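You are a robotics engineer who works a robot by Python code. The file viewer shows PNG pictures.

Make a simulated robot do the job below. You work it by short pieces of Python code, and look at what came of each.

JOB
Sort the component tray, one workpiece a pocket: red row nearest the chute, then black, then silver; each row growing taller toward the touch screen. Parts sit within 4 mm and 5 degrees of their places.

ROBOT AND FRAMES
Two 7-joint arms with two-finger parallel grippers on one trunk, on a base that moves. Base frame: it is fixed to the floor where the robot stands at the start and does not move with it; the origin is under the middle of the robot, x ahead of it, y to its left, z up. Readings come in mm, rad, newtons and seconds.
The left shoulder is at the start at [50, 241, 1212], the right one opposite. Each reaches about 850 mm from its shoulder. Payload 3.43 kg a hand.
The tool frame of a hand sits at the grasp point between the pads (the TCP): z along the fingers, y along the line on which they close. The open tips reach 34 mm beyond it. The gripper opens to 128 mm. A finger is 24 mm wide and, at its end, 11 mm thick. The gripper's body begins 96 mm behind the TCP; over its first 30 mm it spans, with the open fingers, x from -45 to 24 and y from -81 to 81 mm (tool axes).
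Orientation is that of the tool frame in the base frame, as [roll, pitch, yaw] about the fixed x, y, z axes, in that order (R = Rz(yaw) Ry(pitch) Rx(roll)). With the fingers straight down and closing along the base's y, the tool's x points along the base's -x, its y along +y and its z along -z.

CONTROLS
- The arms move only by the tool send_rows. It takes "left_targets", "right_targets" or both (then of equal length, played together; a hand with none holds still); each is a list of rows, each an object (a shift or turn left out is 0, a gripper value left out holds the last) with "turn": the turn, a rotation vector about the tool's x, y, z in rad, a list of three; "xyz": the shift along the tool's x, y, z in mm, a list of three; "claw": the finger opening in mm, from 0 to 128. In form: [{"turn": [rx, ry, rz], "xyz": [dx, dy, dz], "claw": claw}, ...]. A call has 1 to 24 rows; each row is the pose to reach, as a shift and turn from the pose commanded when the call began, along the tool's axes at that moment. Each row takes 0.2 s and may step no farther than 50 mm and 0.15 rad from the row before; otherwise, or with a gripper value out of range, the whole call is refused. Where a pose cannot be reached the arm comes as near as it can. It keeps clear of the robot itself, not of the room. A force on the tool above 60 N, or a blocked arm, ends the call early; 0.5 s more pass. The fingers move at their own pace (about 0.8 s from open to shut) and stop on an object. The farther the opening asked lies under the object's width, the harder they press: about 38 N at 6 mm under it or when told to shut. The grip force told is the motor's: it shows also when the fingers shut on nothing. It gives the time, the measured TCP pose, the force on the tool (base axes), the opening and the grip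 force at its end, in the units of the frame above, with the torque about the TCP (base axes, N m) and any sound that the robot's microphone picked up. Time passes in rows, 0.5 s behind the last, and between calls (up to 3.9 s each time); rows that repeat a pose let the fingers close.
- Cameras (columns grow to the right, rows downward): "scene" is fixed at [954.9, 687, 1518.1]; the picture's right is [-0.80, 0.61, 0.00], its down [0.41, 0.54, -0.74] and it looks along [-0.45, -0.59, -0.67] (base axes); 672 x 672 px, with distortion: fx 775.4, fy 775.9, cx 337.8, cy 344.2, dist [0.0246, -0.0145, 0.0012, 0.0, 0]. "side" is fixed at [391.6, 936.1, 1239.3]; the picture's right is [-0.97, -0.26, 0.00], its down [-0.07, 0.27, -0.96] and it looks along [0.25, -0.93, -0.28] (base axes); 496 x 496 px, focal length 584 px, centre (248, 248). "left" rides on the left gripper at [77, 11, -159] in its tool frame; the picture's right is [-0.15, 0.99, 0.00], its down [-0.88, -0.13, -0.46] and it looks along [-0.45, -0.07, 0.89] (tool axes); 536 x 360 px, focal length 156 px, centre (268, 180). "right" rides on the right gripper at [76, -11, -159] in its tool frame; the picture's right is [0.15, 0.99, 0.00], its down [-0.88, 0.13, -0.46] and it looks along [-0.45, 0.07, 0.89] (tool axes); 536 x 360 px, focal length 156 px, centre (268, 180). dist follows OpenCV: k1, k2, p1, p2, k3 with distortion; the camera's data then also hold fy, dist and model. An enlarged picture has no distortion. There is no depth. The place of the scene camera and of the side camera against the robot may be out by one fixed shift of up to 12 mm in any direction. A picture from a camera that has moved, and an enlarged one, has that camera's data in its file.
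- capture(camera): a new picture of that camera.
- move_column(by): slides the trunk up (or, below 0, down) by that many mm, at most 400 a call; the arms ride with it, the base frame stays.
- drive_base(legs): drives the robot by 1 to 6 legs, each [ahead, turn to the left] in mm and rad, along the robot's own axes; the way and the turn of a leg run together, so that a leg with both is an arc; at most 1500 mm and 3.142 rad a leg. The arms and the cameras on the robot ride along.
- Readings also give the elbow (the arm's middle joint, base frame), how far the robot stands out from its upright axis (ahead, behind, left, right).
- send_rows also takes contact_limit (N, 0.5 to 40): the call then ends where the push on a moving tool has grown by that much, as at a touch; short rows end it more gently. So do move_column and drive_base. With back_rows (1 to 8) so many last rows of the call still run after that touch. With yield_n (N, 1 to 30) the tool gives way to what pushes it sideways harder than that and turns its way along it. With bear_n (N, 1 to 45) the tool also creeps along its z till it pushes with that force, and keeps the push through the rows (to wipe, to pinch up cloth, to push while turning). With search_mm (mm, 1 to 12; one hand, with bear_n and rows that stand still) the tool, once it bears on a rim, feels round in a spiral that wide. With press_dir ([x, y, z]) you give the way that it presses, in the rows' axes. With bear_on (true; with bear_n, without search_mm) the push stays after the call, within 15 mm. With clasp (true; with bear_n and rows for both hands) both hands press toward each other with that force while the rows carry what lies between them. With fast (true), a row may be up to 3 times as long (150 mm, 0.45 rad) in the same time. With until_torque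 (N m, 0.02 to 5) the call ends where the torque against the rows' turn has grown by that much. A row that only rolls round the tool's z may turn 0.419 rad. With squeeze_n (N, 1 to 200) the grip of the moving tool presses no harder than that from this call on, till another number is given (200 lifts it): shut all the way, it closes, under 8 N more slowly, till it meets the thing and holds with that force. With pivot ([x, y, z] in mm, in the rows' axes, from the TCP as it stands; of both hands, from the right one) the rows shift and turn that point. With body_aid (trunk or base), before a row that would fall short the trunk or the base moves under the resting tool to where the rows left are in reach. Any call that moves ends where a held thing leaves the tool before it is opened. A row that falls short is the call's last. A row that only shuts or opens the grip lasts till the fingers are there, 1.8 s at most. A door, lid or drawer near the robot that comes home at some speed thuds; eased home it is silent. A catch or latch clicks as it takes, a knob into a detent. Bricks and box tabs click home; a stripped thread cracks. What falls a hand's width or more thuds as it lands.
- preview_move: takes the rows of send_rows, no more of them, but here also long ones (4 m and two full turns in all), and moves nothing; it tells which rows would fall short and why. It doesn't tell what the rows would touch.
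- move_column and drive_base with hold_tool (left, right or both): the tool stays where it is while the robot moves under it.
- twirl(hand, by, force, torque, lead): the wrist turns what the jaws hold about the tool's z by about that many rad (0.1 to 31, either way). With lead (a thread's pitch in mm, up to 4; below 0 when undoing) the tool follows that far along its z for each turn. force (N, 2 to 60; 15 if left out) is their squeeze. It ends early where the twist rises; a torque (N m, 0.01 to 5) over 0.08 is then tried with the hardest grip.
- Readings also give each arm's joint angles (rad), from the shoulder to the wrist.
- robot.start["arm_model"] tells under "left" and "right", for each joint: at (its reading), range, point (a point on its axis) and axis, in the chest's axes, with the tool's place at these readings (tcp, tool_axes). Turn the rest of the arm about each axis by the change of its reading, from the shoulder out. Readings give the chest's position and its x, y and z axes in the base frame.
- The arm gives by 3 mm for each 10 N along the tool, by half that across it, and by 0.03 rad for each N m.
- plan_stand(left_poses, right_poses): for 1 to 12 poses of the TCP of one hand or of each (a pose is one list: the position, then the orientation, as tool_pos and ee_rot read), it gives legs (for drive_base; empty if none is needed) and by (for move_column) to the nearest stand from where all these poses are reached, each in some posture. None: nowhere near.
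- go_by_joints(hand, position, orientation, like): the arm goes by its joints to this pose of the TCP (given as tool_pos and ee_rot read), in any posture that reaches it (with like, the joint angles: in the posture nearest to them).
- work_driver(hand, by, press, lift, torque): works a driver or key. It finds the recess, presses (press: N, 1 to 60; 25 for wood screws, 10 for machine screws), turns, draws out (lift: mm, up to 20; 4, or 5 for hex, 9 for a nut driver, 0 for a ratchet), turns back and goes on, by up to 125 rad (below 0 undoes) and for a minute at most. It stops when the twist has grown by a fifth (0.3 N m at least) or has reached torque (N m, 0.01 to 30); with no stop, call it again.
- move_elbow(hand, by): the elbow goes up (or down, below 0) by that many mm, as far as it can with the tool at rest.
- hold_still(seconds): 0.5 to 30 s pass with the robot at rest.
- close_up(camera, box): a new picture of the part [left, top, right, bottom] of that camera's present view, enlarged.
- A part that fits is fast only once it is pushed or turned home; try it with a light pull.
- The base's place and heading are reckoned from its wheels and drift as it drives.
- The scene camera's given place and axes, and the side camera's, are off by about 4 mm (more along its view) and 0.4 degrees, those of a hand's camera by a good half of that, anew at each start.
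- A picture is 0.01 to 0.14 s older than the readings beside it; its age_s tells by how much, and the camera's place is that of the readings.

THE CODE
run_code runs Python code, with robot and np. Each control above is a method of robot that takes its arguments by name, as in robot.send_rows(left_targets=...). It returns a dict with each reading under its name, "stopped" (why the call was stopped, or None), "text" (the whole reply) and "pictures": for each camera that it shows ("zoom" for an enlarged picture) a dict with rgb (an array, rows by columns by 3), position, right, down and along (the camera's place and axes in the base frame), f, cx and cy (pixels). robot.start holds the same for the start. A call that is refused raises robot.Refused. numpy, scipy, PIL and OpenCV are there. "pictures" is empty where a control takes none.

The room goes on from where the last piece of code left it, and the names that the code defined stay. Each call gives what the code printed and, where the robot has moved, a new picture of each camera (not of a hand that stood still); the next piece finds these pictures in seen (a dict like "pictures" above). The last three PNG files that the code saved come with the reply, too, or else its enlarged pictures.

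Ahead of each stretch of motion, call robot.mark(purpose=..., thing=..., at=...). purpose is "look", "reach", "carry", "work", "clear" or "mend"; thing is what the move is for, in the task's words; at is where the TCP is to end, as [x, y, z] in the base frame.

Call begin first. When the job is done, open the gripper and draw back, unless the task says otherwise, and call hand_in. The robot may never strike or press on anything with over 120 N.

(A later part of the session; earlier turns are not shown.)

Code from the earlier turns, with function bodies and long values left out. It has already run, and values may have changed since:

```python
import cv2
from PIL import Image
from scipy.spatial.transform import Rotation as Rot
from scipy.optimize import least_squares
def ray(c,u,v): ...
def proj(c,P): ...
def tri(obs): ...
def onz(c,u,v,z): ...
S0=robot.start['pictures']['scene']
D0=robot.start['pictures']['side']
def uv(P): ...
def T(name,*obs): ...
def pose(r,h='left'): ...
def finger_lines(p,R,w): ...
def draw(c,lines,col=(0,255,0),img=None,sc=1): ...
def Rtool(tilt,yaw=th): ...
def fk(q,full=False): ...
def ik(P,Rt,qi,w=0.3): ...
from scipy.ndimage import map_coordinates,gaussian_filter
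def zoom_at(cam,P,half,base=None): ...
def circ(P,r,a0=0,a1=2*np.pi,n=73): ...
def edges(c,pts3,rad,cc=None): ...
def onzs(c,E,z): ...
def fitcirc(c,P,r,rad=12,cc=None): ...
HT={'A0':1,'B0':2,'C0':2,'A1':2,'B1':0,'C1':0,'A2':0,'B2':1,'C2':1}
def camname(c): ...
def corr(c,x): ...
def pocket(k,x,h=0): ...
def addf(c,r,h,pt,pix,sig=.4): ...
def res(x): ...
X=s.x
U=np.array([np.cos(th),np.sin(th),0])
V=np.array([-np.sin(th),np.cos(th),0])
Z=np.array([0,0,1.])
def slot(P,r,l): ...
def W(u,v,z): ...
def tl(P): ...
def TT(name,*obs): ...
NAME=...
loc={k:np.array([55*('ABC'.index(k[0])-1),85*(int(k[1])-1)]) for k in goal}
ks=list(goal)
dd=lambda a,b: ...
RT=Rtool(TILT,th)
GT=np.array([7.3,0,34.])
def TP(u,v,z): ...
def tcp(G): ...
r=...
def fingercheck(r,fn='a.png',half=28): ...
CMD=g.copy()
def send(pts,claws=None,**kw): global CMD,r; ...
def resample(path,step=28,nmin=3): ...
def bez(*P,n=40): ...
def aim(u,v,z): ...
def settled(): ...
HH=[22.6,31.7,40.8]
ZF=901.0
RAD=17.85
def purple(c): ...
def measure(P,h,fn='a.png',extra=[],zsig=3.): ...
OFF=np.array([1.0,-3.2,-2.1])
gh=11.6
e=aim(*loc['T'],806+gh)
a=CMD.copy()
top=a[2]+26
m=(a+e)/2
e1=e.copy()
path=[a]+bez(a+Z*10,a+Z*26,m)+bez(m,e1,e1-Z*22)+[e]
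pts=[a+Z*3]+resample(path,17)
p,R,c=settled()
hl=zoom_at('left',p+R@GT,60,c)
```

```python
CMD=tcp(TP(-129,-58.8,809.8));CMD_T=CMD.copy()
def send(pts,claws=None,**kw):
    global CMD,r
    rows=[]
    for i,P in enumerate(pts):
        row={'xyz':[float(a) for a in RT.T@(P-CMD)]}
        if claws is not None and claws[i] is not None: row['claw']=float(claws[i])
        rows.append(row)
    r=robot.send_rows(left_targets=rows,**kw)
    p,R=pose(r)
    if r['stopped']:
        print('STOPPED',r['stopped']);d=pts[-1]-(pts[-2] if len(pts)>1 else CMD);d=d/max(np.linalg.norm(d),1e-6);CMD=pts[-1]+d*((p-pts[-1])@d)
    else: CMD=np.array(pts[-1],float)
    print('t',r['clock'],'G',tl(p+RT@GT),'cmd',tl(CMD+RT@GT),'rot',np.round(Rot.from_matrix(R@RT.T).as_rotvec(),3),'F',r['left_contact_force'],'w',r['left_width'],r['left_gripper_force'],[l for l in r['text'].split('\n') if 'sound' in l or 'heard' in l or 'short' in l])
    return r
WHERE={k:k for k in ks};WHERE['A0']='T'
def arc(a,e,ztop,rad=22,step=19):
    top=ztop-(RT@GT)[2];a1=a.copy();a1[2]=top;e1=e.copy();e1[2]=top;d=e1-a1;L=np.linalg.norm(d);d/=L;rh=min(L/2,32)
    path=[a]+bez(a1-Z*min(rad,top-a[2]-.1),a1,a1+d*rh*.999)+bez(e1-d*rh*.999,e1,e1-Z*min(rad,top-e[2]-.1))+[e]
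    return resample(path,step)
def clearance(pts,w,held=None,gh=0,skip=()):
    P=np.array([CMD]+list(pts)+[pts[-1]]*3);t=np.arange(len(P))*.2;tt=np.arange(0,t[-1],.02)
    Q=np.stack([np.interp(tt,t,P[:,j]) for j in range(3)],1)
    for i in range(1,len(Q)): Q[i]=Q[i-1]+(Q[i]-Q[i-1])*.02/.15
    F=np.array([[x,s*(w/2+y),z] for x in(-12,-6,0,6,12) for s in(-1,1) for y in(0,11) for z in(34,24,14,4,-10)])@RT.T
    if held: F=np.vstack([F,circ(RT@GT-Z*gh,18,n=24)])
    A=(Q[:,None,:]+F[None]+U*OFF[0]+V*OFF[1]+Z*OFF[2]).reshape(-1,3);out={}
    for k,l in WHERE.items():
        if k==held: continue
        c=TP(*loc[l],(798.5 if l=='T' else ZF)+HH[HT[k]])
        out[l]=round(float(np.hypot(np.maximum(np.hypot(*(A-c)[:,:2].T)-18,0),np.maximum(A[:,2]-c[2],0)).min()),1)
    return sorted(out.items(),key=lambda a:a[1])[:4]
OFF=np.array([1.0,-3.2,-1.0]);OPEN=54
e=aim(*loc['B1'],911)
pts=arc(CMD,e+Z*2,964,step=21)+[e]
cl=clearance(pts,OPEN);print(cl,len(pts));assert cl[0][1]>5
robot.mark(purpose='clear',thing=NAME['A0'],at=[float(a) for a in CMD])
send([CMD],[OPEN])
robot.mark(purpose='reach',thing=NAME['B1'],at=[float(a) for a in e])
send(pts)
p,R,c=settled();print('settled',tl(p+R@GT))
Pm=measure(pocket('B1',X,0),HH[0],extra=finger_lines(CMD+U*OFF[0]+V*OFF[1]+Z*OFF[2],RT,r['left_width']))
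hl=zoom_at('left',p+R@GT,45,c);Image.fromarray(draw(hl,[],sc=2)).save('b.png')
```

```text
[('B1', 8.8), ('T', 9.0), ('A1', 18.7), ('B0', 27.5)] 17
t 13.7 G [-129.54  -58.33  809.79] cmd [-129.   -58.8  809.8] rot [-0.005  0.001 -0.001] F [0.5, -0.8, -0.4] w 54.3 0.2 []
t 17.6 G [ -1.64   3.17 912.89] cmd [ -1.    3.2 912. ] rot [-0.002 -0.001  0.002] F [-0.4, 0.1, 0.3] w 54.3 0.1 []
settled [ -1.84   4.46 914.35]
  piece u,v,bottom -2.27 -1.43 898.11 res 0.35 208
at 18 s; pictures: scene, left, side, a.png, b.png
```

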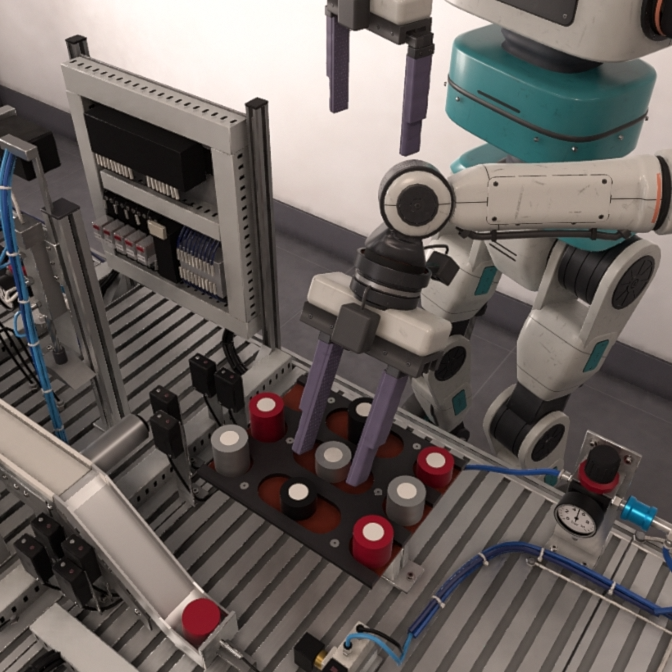

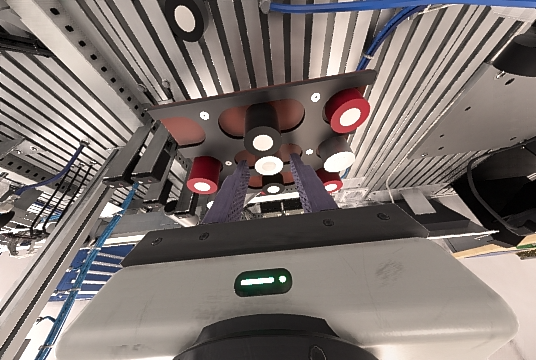

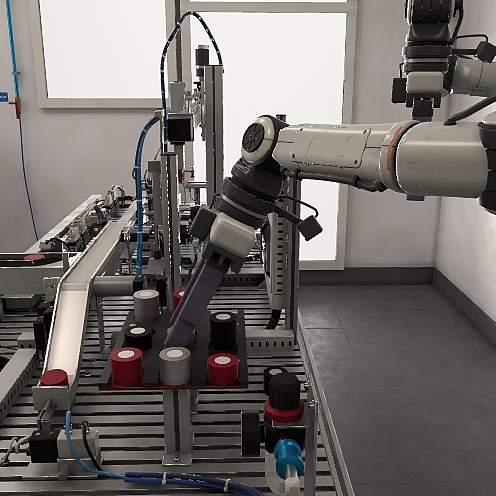

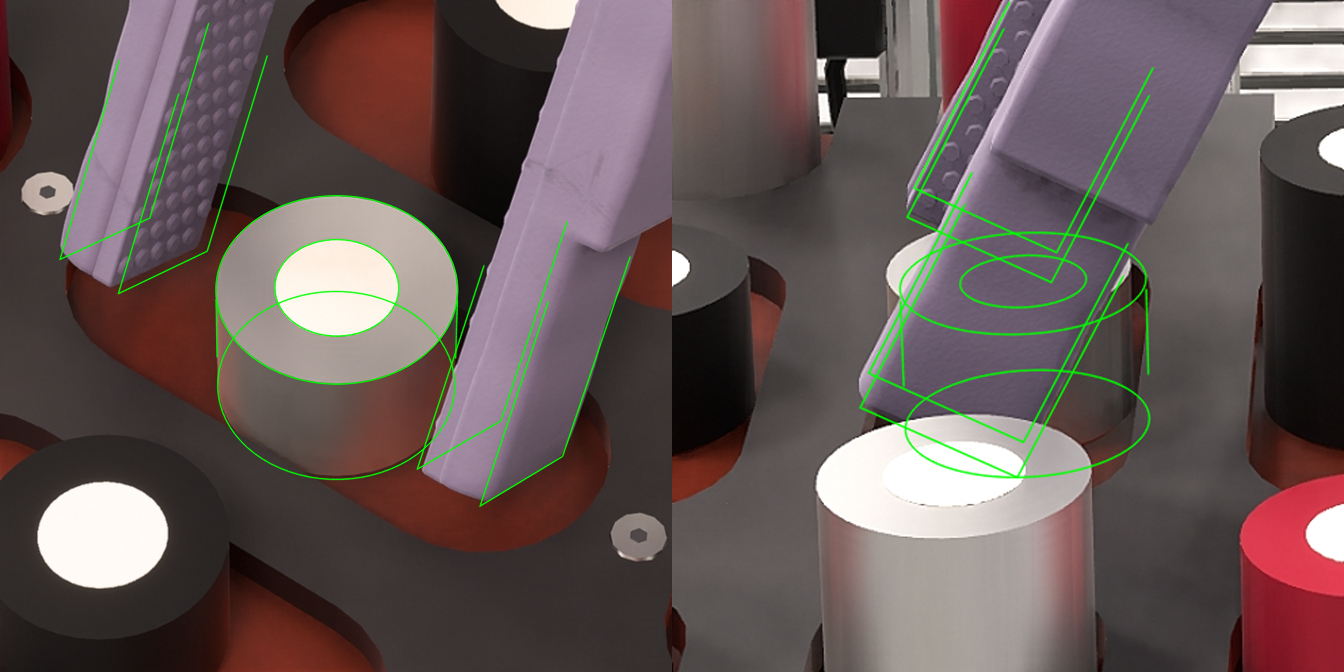

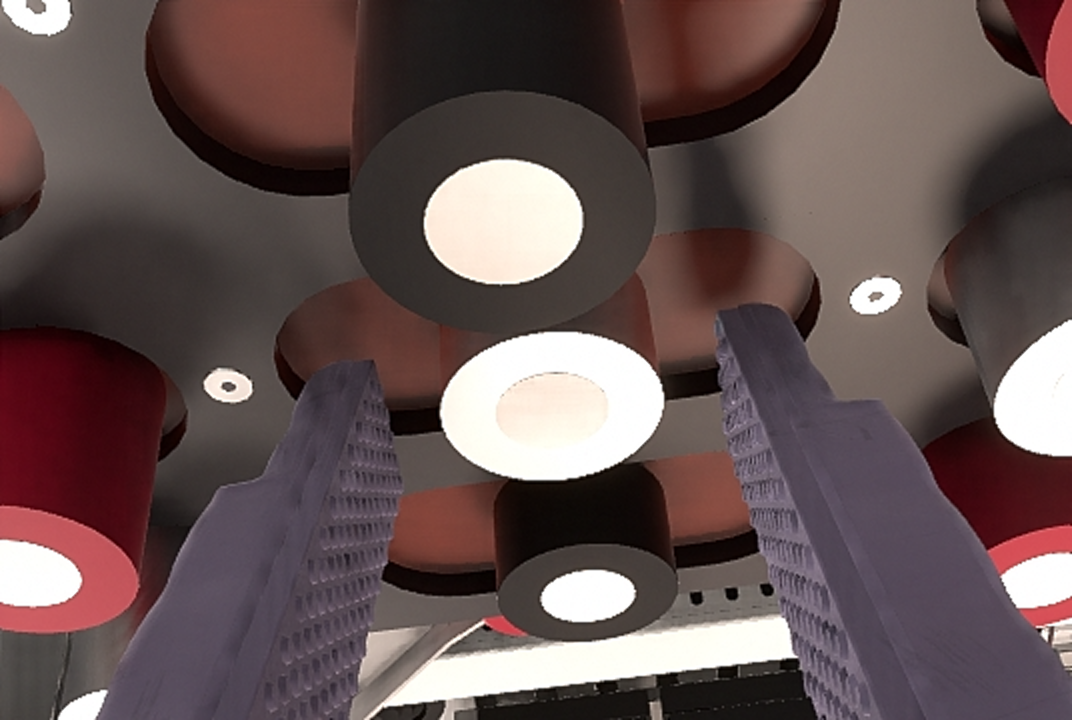

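```python
def purple(c,d=5):
    a=cv2.GaussianBlur(c['rgb'],(0,0),1.2).astype(float)
    m=(a[...,2]>a[...,1]*1.09+2)&(a[...,2]>a[...,0]*0.99)&(a[...,0]>a[...,1])&(a[...,2]>40)
    m=cv2.morphologyEx(m.astype(np.uint8),cv2.MORPH_OPEN,np.ones((5,5),np.uint8));m=cv2.morphologyEx(m,cv2.MORPH_CLOSE,np.ones((7,7),np.uint8))
    return cv2.dilate(m,np.ones((d,d),np.uint8))>0
def curves(P,cc,h):
    d=cc['position']-P;a=np.arctan2(d[1],d[0]);b=np.arccos(RAD/np.hypot(*d[:2]))
    L=[circ(P,9.15,n=60),circ(P-Z*.2,RAD,n=90)]
    for s_ in(-1,1):
        e=P+RAD*np.array([np.cos(a+s_*b),np.sin(a+s_*b),0]);L.append(np.linspace(e-Z*2,e-Z*(h-6),20))
    return L
def nrm(q):
    n=np.gradient(q,axis=0)[:,::-1]*[1,-1];return n/np.linalg.norm(n,axis=1)[:,None]
def scorer(c,cc,P,h,sig):
    m=purple(c);a=gaussian_filter(np.sqrt(c['rgb'].astype(np.float32)),(sig,sig,0));gx=np.gradient(a,axis=1);gy=np.gradient(a,axis=0);gx[m]=0;gy[m]=0
    q=[proj(cc,l) for l in curves(P,cc,h)];n=np.vstack([nrm(a) for a in q]);q=np.vstack(q);q0_=proj(cc,P)
    def sc(Q):
        k=np.clip(np.round(q+proj(cc,Q)-q0_).astype(int),0,m.shape[0]-1);ax=gx[k[:,1],k[:,0]];ay=gy[k[:,1],k[:,0]]
        gn=np.linalg.norm(ax*n[:,:1]+ay*n[:,1:],axis=1);gt=np.linalg.norm(ax*n[:,1:]-ay*n[:,:1],axis=1)
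        return np.sqrt(np.maximum(gn-2*gt,0)).sum()
    return sc,m
def measure(P,h,fn='a.png',extra=[]):
    P=np.array(P,float)
    cs=[zoom_at('scene',P-Z*h/2,50,corr(S0,X)),zoom_at('side',P-Z*h/2,38,corr(D0,X))];ccs=[corr(c,X) for c in cs]
    sc,m=scorer(cs[0],ccs[0],P,h,2)
    P=max((P+U*a+V*b for a in np.arange(-6,6.1,.5) for b in np.arange(-6,6.1,.5)),key=sc)
    ob=[]
    for j,l in enumerate(curves(P,ccs[0],h)[:2]):
        E,g_=edges(cs[0],l,4,ccs[0]);Ei=np.clip(E.round().astype(int),0,671);ob.append((j,E,nrm(proj(ccs[0],l)),(~m[Ei[:,1],Ei[:,0]])&(g_>3)))
    s=least_squares(lambda x:np.concatenate([((proj(ccs[0],curves(np.r_[x,P[2]],ccs[0],h)[j])-E)*n).sum(1)[ok] for j,E,n,ok in ob]),P[:2],loss='cauchy',f_scale=.7)
    P=np.r_[s.x,P[2]];d=ccs[0]['position']-P;d/=d[2]
    sc2,_=scorer(cs[1],ccs[1],P,h,1.3);ts=np.arange(-3.5,3.6,.1);v=gaussian_filter(np.array([sc2(P+d*t) for t in ts]),1);P2=P+d*ts[v.argmax()]
    print('  at given z:',tl(P-Z*h),'res',round(float(np.median(abs(s.fun))),2),'| by side cam:',tl(P2-Z*h),'peak',round(v.max(),1),'median',round(float(np.median(v)),1))
    ims=[draw(ccs[i],curves(P2,ccs[i],h)+[circ(P2-Z*h,RAD)]+extra) for i in(0,1)]
    if fn: Image.fromarray(np.hstack([ims[0],cv2.resize(ims[1],(672,672),interpolation=cv2.INTER_CUBIC)])).save(fn)
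    return P,P2
def Gread(): return tl(pose(r)[0]+RT@GT)
e=CMD-Z*1.5
send([e,e],[None,28])
G_pick=Gread();C_pick=CMD.copy()
Pa,Pb=measure(pocket('B1',X,0),HH[0],fn='b.png')
def carry(k,dst,src_uv,hover=10,ztop=None,corr_uv=(0,0),zsrc=ZF):
    d=loc[dst]-src_uv+np.array(corr_uv);gh=G_pick[2]-zsrc
    e=CMD+U*d[0]+V*d[1]+Z*(hover+ZF-zsrc)
    zc=tl(CMD+RT@GT)[2]+ZF-zsrc
    for lift in ((30,40,50,58,64,70) if ztop is None else (ztop,)):
        pts=[CMD+Z*3]+arc(CMD+Z*3,e+Z*1.5,zc+lift,rad=18,step=18)+[e]
        cl=clearance(pts,35,k,gh)
        if cl[0][1]>10: break
    print('lift',lift,cl,len(pts));assert cl[0][1]>8
    robot.mark(purpose='carry',thing=NAME[k],at=[float(a) for a in e-Z*hover])
    send(pts)
assert 31<r['left_width']<38
carry('B1','A0',tl(Pa)[:2])
```

```text
t 18.4 G [ -1.26   3.37 910.49] cmd [ -1.    3.2 910.5] rot [-0.002 -0.001  0.002] F [0.0, -0.4, 0.2] w 33.9 20.6 []
  at given z: [ -0.36   0.01 901.  ] res 0.6 | by side cam: [ -0.36   0.01 901.  ] peak 52.7 median 12.2
lift 50 [('A1', 12.0), ('B0', 12.3), ('C1', 19.0), ('B2', 38.5)] 12
t 21.1 G [-55.35 -81.45 919.99] cmd [-55.64 -81.81 920.5 ] rot [-0.003 -0.001  0.002] F [0.1, -0.5, -0.1] w 33.6 37.4 []
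at 21 s; pictures: scene, left, side, b.png
```

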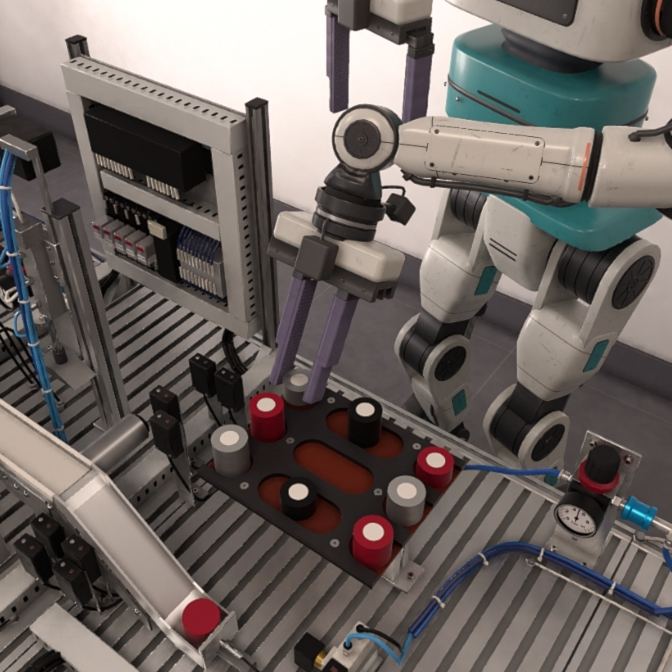

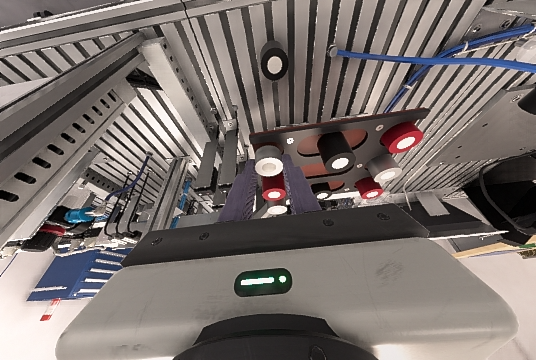

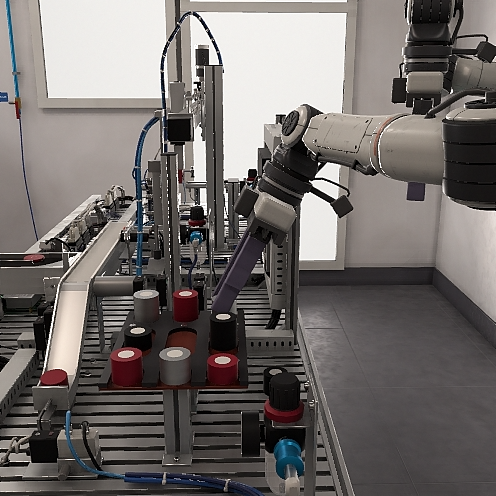

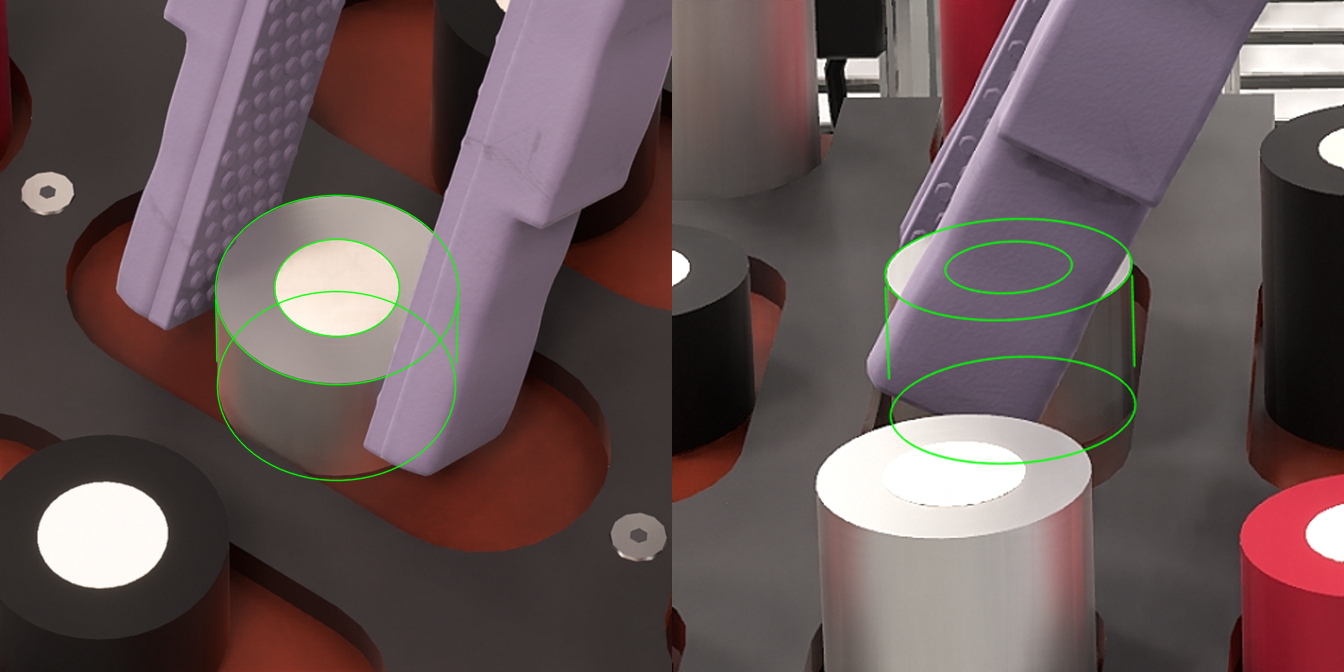

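```python
def hovercheck(k,dst,zsrc=ZF):
    zb=Gread()[2]-G_pick[2]+zsrc;h=HH[HT[k]]
    Pa,Pb=measure(TP(*loc[dst],zb+h),h)
    p,R,c=settled();print('settled',tl(p+R@GT))
    hl=zoom_at('left',p+R@GT,45,c);Image.fromarray(draw(hl,[],sc=2)).save('b.png')
    return Pa,Pb
Pa,Pb=hovercheck('B1','A0')
```

```text
at given z: [-55.45 -85.58 910.5 ] res 0.59 | by side cam: [-54.99 -85.2  911.1 ] peak 39.4 median 9.0
settled [-54.65 -81.72 920.87]
at 21 s; pictures: a.png, b.png
```

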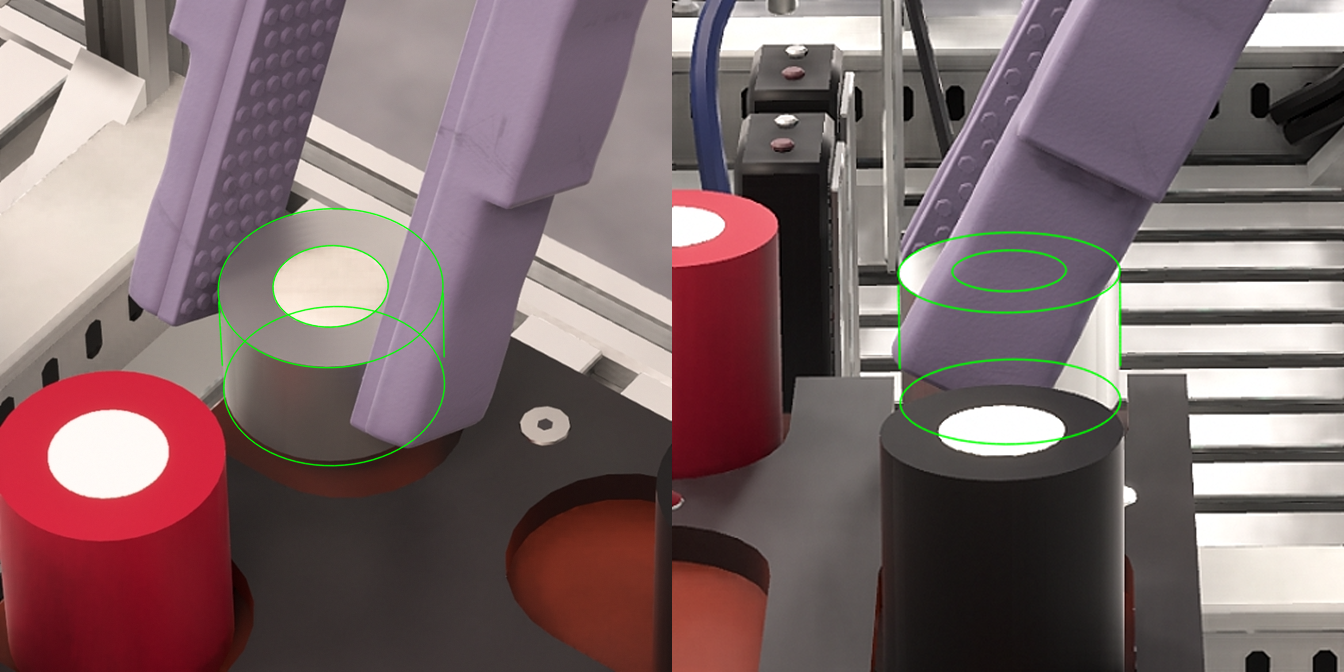

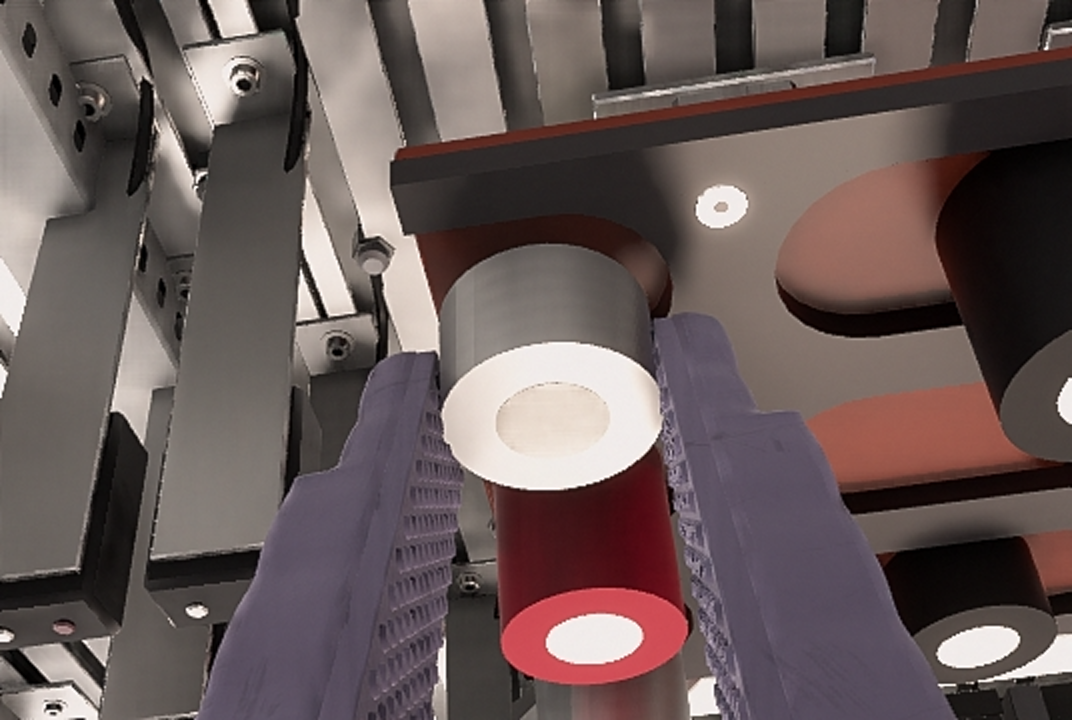

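```python
def lower(k,dst,Pb):
    h=HH[HT[k]];t=tl(Pb);d=loc[dst]-t[:2];dz=t[2]-h-ZF+0.4
    assert np.abs(d).max()<3.5 and 7<dz<15,(d,dz)
    a=CMD+U*d[0]+V*d[1]
    send([a-Z*1.5,a-Z*(dz*.45),a-Z*(dz*.8),a-Z*dz],contact_limit=5)
    Pa,Pb=measure(TP(*loc[dst],ZF+h),h,fn='c.png')
    ok=abs(Pb[2]-h-ZF)<1.2 and np.abs(tl(Pa)[:2]-loc[dst]).max()<1.8
    print('seated',ok);return ok
lower('B1','A0',Pb)
```

```text
t 22.3 G [-56.19 -81.1  910.89] cmd [-55.65 -81.61 910.  ] rot [-0.001 -0.003  0.002] F [0.2, 0.5, 0.5] w 33.6 36.7 []
  at given z: [-55.24 -84.88 901.  ] res 0.74 | by side cam: [-55.02 -84.69 901.3 ] peak 31.2 median 13.3
seated True
at 22 s; pictures: scene, left, side, c.png
```

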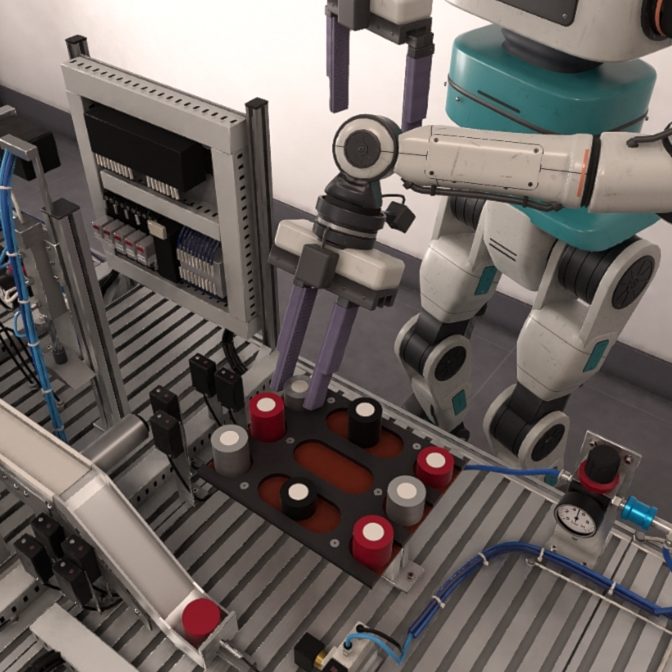

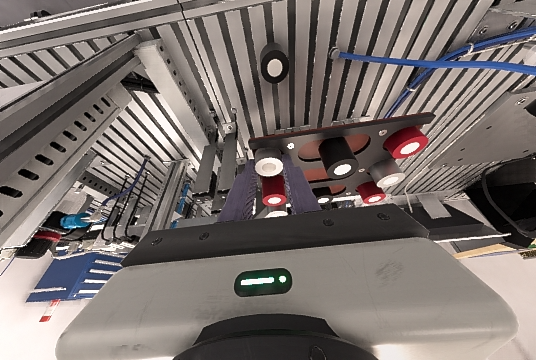

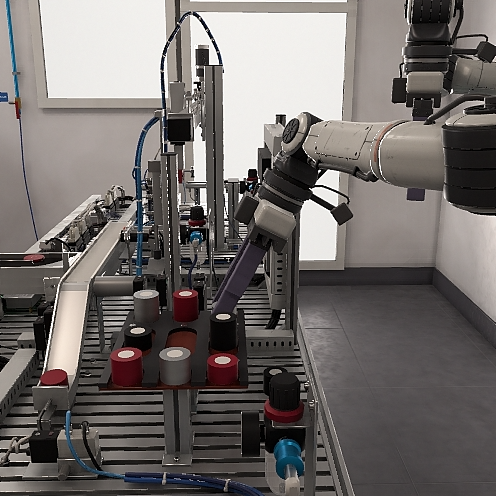

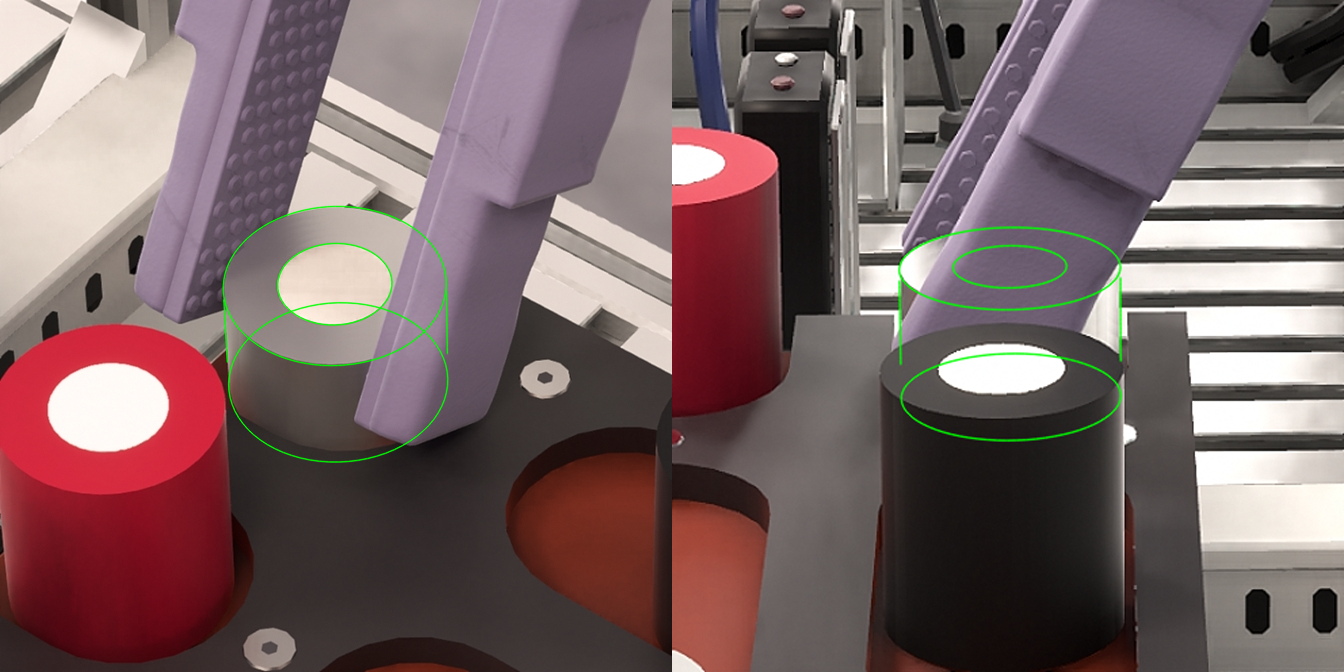

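```python
OFF=np.array([0.9,-3.2,-0.2]);GH=[911,914,919]
def release(k,dst):
    WHERE[k]=dst
    robot.mark(purpose='clear',thing=NAME[k],at=[float(a) for a in CMD])
    send([CMD],[OPEN]);assert r['left_width']>50
def fetch(k):
    global G_pick
    src=WHERE[k];e=aim(*loc[src],GH[HT[k]])
    for zt_ in(929,938,947,956,962,968):
        pts=arc(CMD,e+Z*2,zt_,rad=18,step=20)+[e];cl=clearance(pts,OPEN)
        if cl[0][1]>7.5: break
    print('top',zt_,cl,len(pts));assert cl[0][1]>6
    robot.mark(purpose='reach',thing=NAME[k],at=[float(a) for a in e])
    send(pts+[e],[None]*len(pts)+[28])
    assert not r['stopped'] and 31<r['left_width']<38
    G_pick=Gread()
    Pa,Pb=measure(TP(*loc[src],ZF+HH[HT[k]]),HH[HT[k]],fn='c.png')
    assert np.abs(tl(Pa)[:2]-loc[src]).max()<3
    return tl(Pa)[:2]
release('B1','A0')
s_=fetch('B0');carry('B0','B1',s_);Pa,Pb=hovercheck('B0','B1')
```

```text
t 23.1 G [-56.41 -81.14 910.89] cmd [-55.65 -81.61 910.  ] rot [-0.001 -0.001  0.002] F [-0.3, -0.5, 0.9] w 53.2 0.0 []
top 929 [('A0', 8.8), ('B0', 9.0), ('C0', 28.5), ('A1', 28.8)] 5
t 25.6 G [ -0.85 -82.16 920.19] cmd [ -0.9 -81.8 919.2] rot [-0.001 -0.001  0.002] F [-0.1, 0.1, -0.5] w 33.5 36.9 []
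  at given z: [ -1.37 -86.15 901.  ] res 0.54 | by side cam: [ -1.3  -86.08 901.1 ] peak 55.5 median 19.9
lift 30 [('C1', 17.6), ('C0', 19.0), ('A0', 19.2), ('A1', 20.5)] 9
t 27.7 G [ -1.39   3.31 928.99] cmd [  0.47   4.35 929.2 ] rot [-0.001 -0.001  0.002] F [0.6, -0.3, -0.6] w 33.5 37.6 []
  at given z: [ -2.2    0.59 909.8 ] res 0.51 | by side cam: [ -1.14   1.35 911.3 ] peak 42.9 median 9.1
settled [ -0.22   4.98 929.65]
at 28 s; pictures: scene, left, side, c.png, a.png, b.png
```

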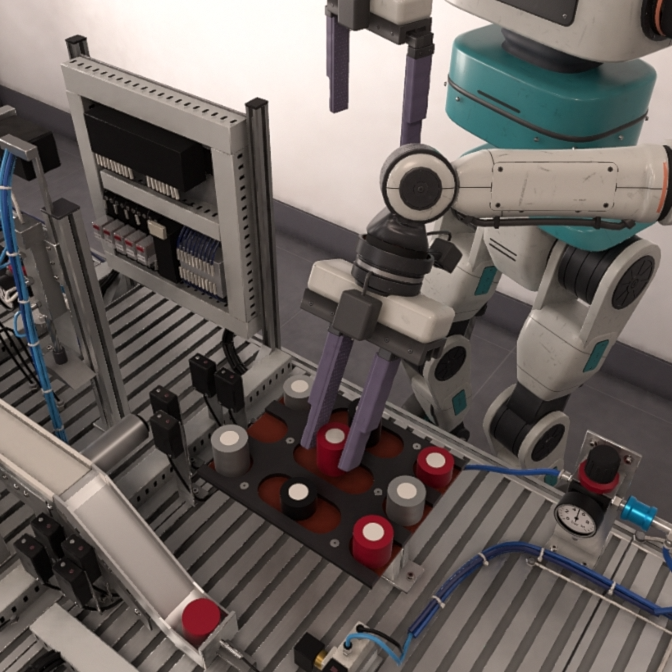

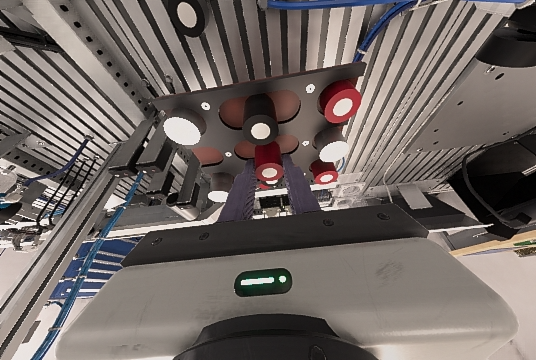

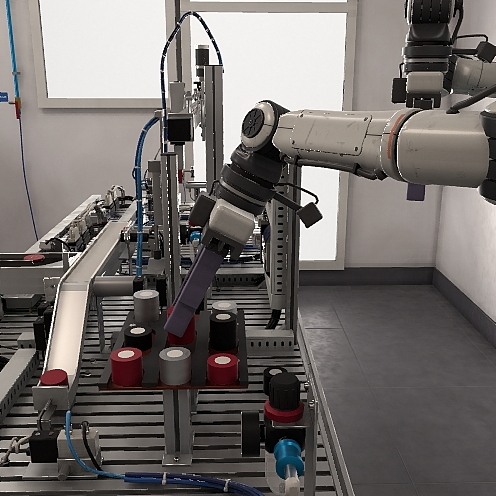

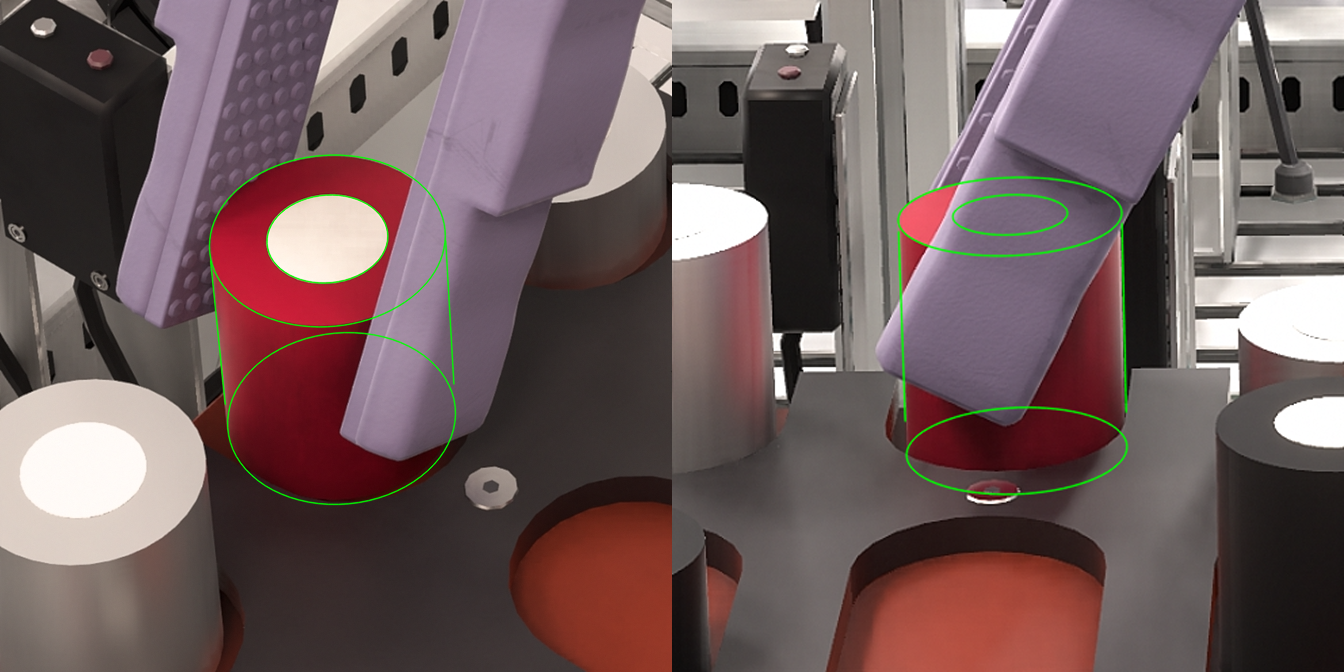

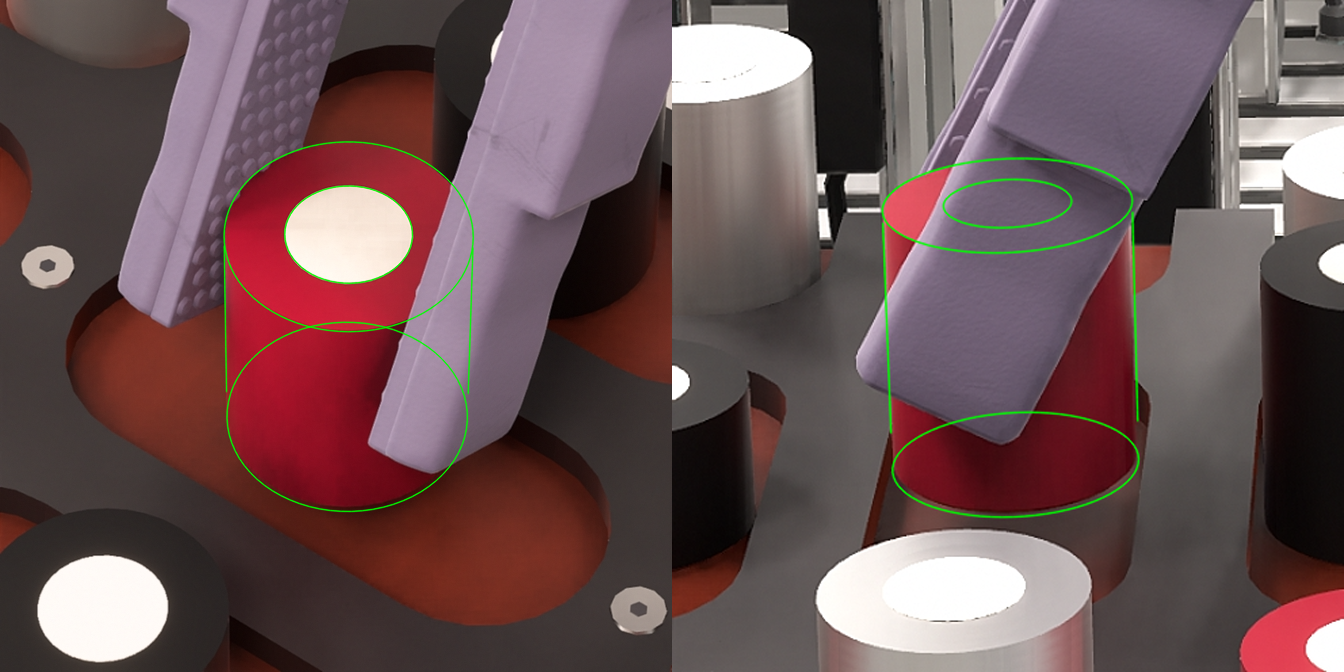

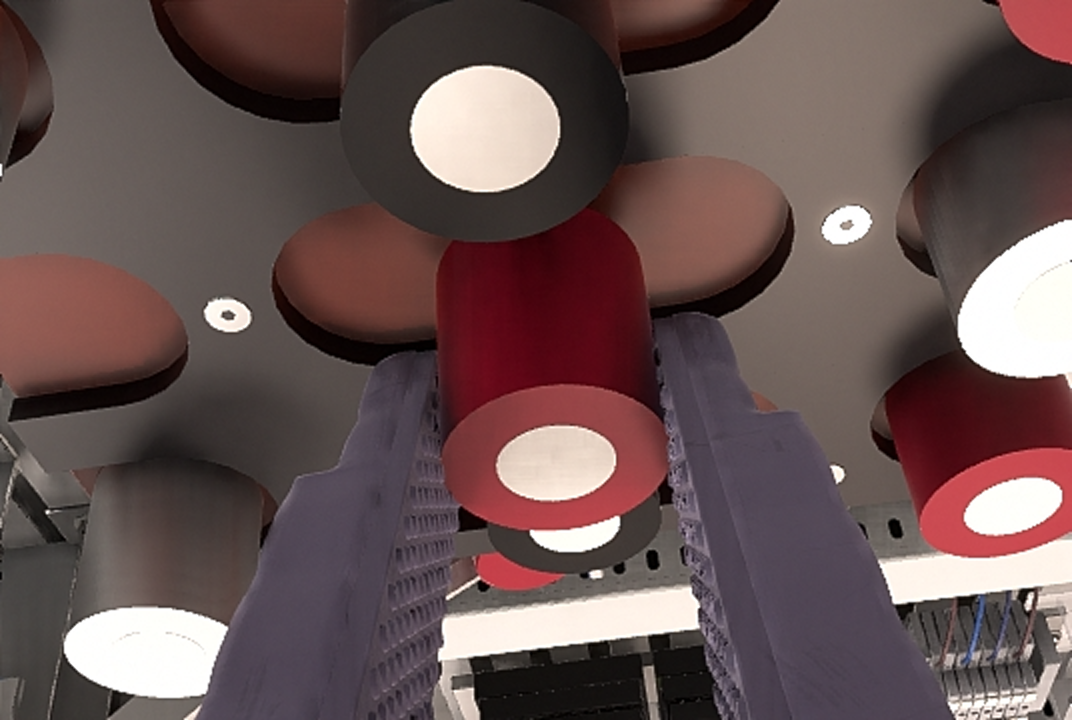

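```python
assert lower('B0','B1',Pb)
release('B0','B1')
s_=fetch('C1');carry('C1','B0',s_);Pa,Pb=hovercheck('C1','B0')
```

```text
t 28.8 G [  0.67   2.17 919.19] cmd [  1.61   3.   918.5 ] rot [-0.001 -0.001  0.002] F [-0.3, -0.1, 0.5] w 33.5 37.6 []
  at given z: [  1.    -0.68 901.  ] res 0.5 | by side cam: [  1.    -0.68 901.  ] peak 41.4 median 11.6
seated True
t 29.5 G [  0.11   1.71 917.99] cmd [  1.61   3.   918.5 ] rot [-0.001 -0.001  0.002] F [0.0, 0.2, 0.0] w 53.4 0.0 []
top 929 [('B1', 8.8), ('C1', 9.0), ('A1', 28.3), ('C0', 28.9)] 5
t 31.5 G [ 53.51   2.9  911.59] cmd [ 54.1   3.2 911.2] rot [-0.001 -0.001  0.002] F [-0.1, 0.6, 0.1] w 33.6 23.3 []
  at given z: [ 55.18  -0.23 901.  ] res 0.48 | by side cam: [ 55.24  -0.18 901.1 ] peak 35.3 median 8.2
lift 40 [('B1', 10.2), ('C0', 10.4), ('A0', 19.0), ('C2', 38.5)] 11
t 34.0 G [  0.6  -82.18 921.39] cmd [ -1.08 -81.57 921.2 ] rot [ 0.001 -0.002  0.004] F [0.3, -0.2, -1.1] w 33.5 37.2 []
  at given z: [ -0.33 -85.98 910.8 ] res 0.68 | by side cam: [ -0.19 -85.85 911.  ] peak 58.2 median 22.6
settled [ -0.88 -81.19 922.62]
at 34 s; pictures: scene, left, side, c.png, a.png, b.png
```

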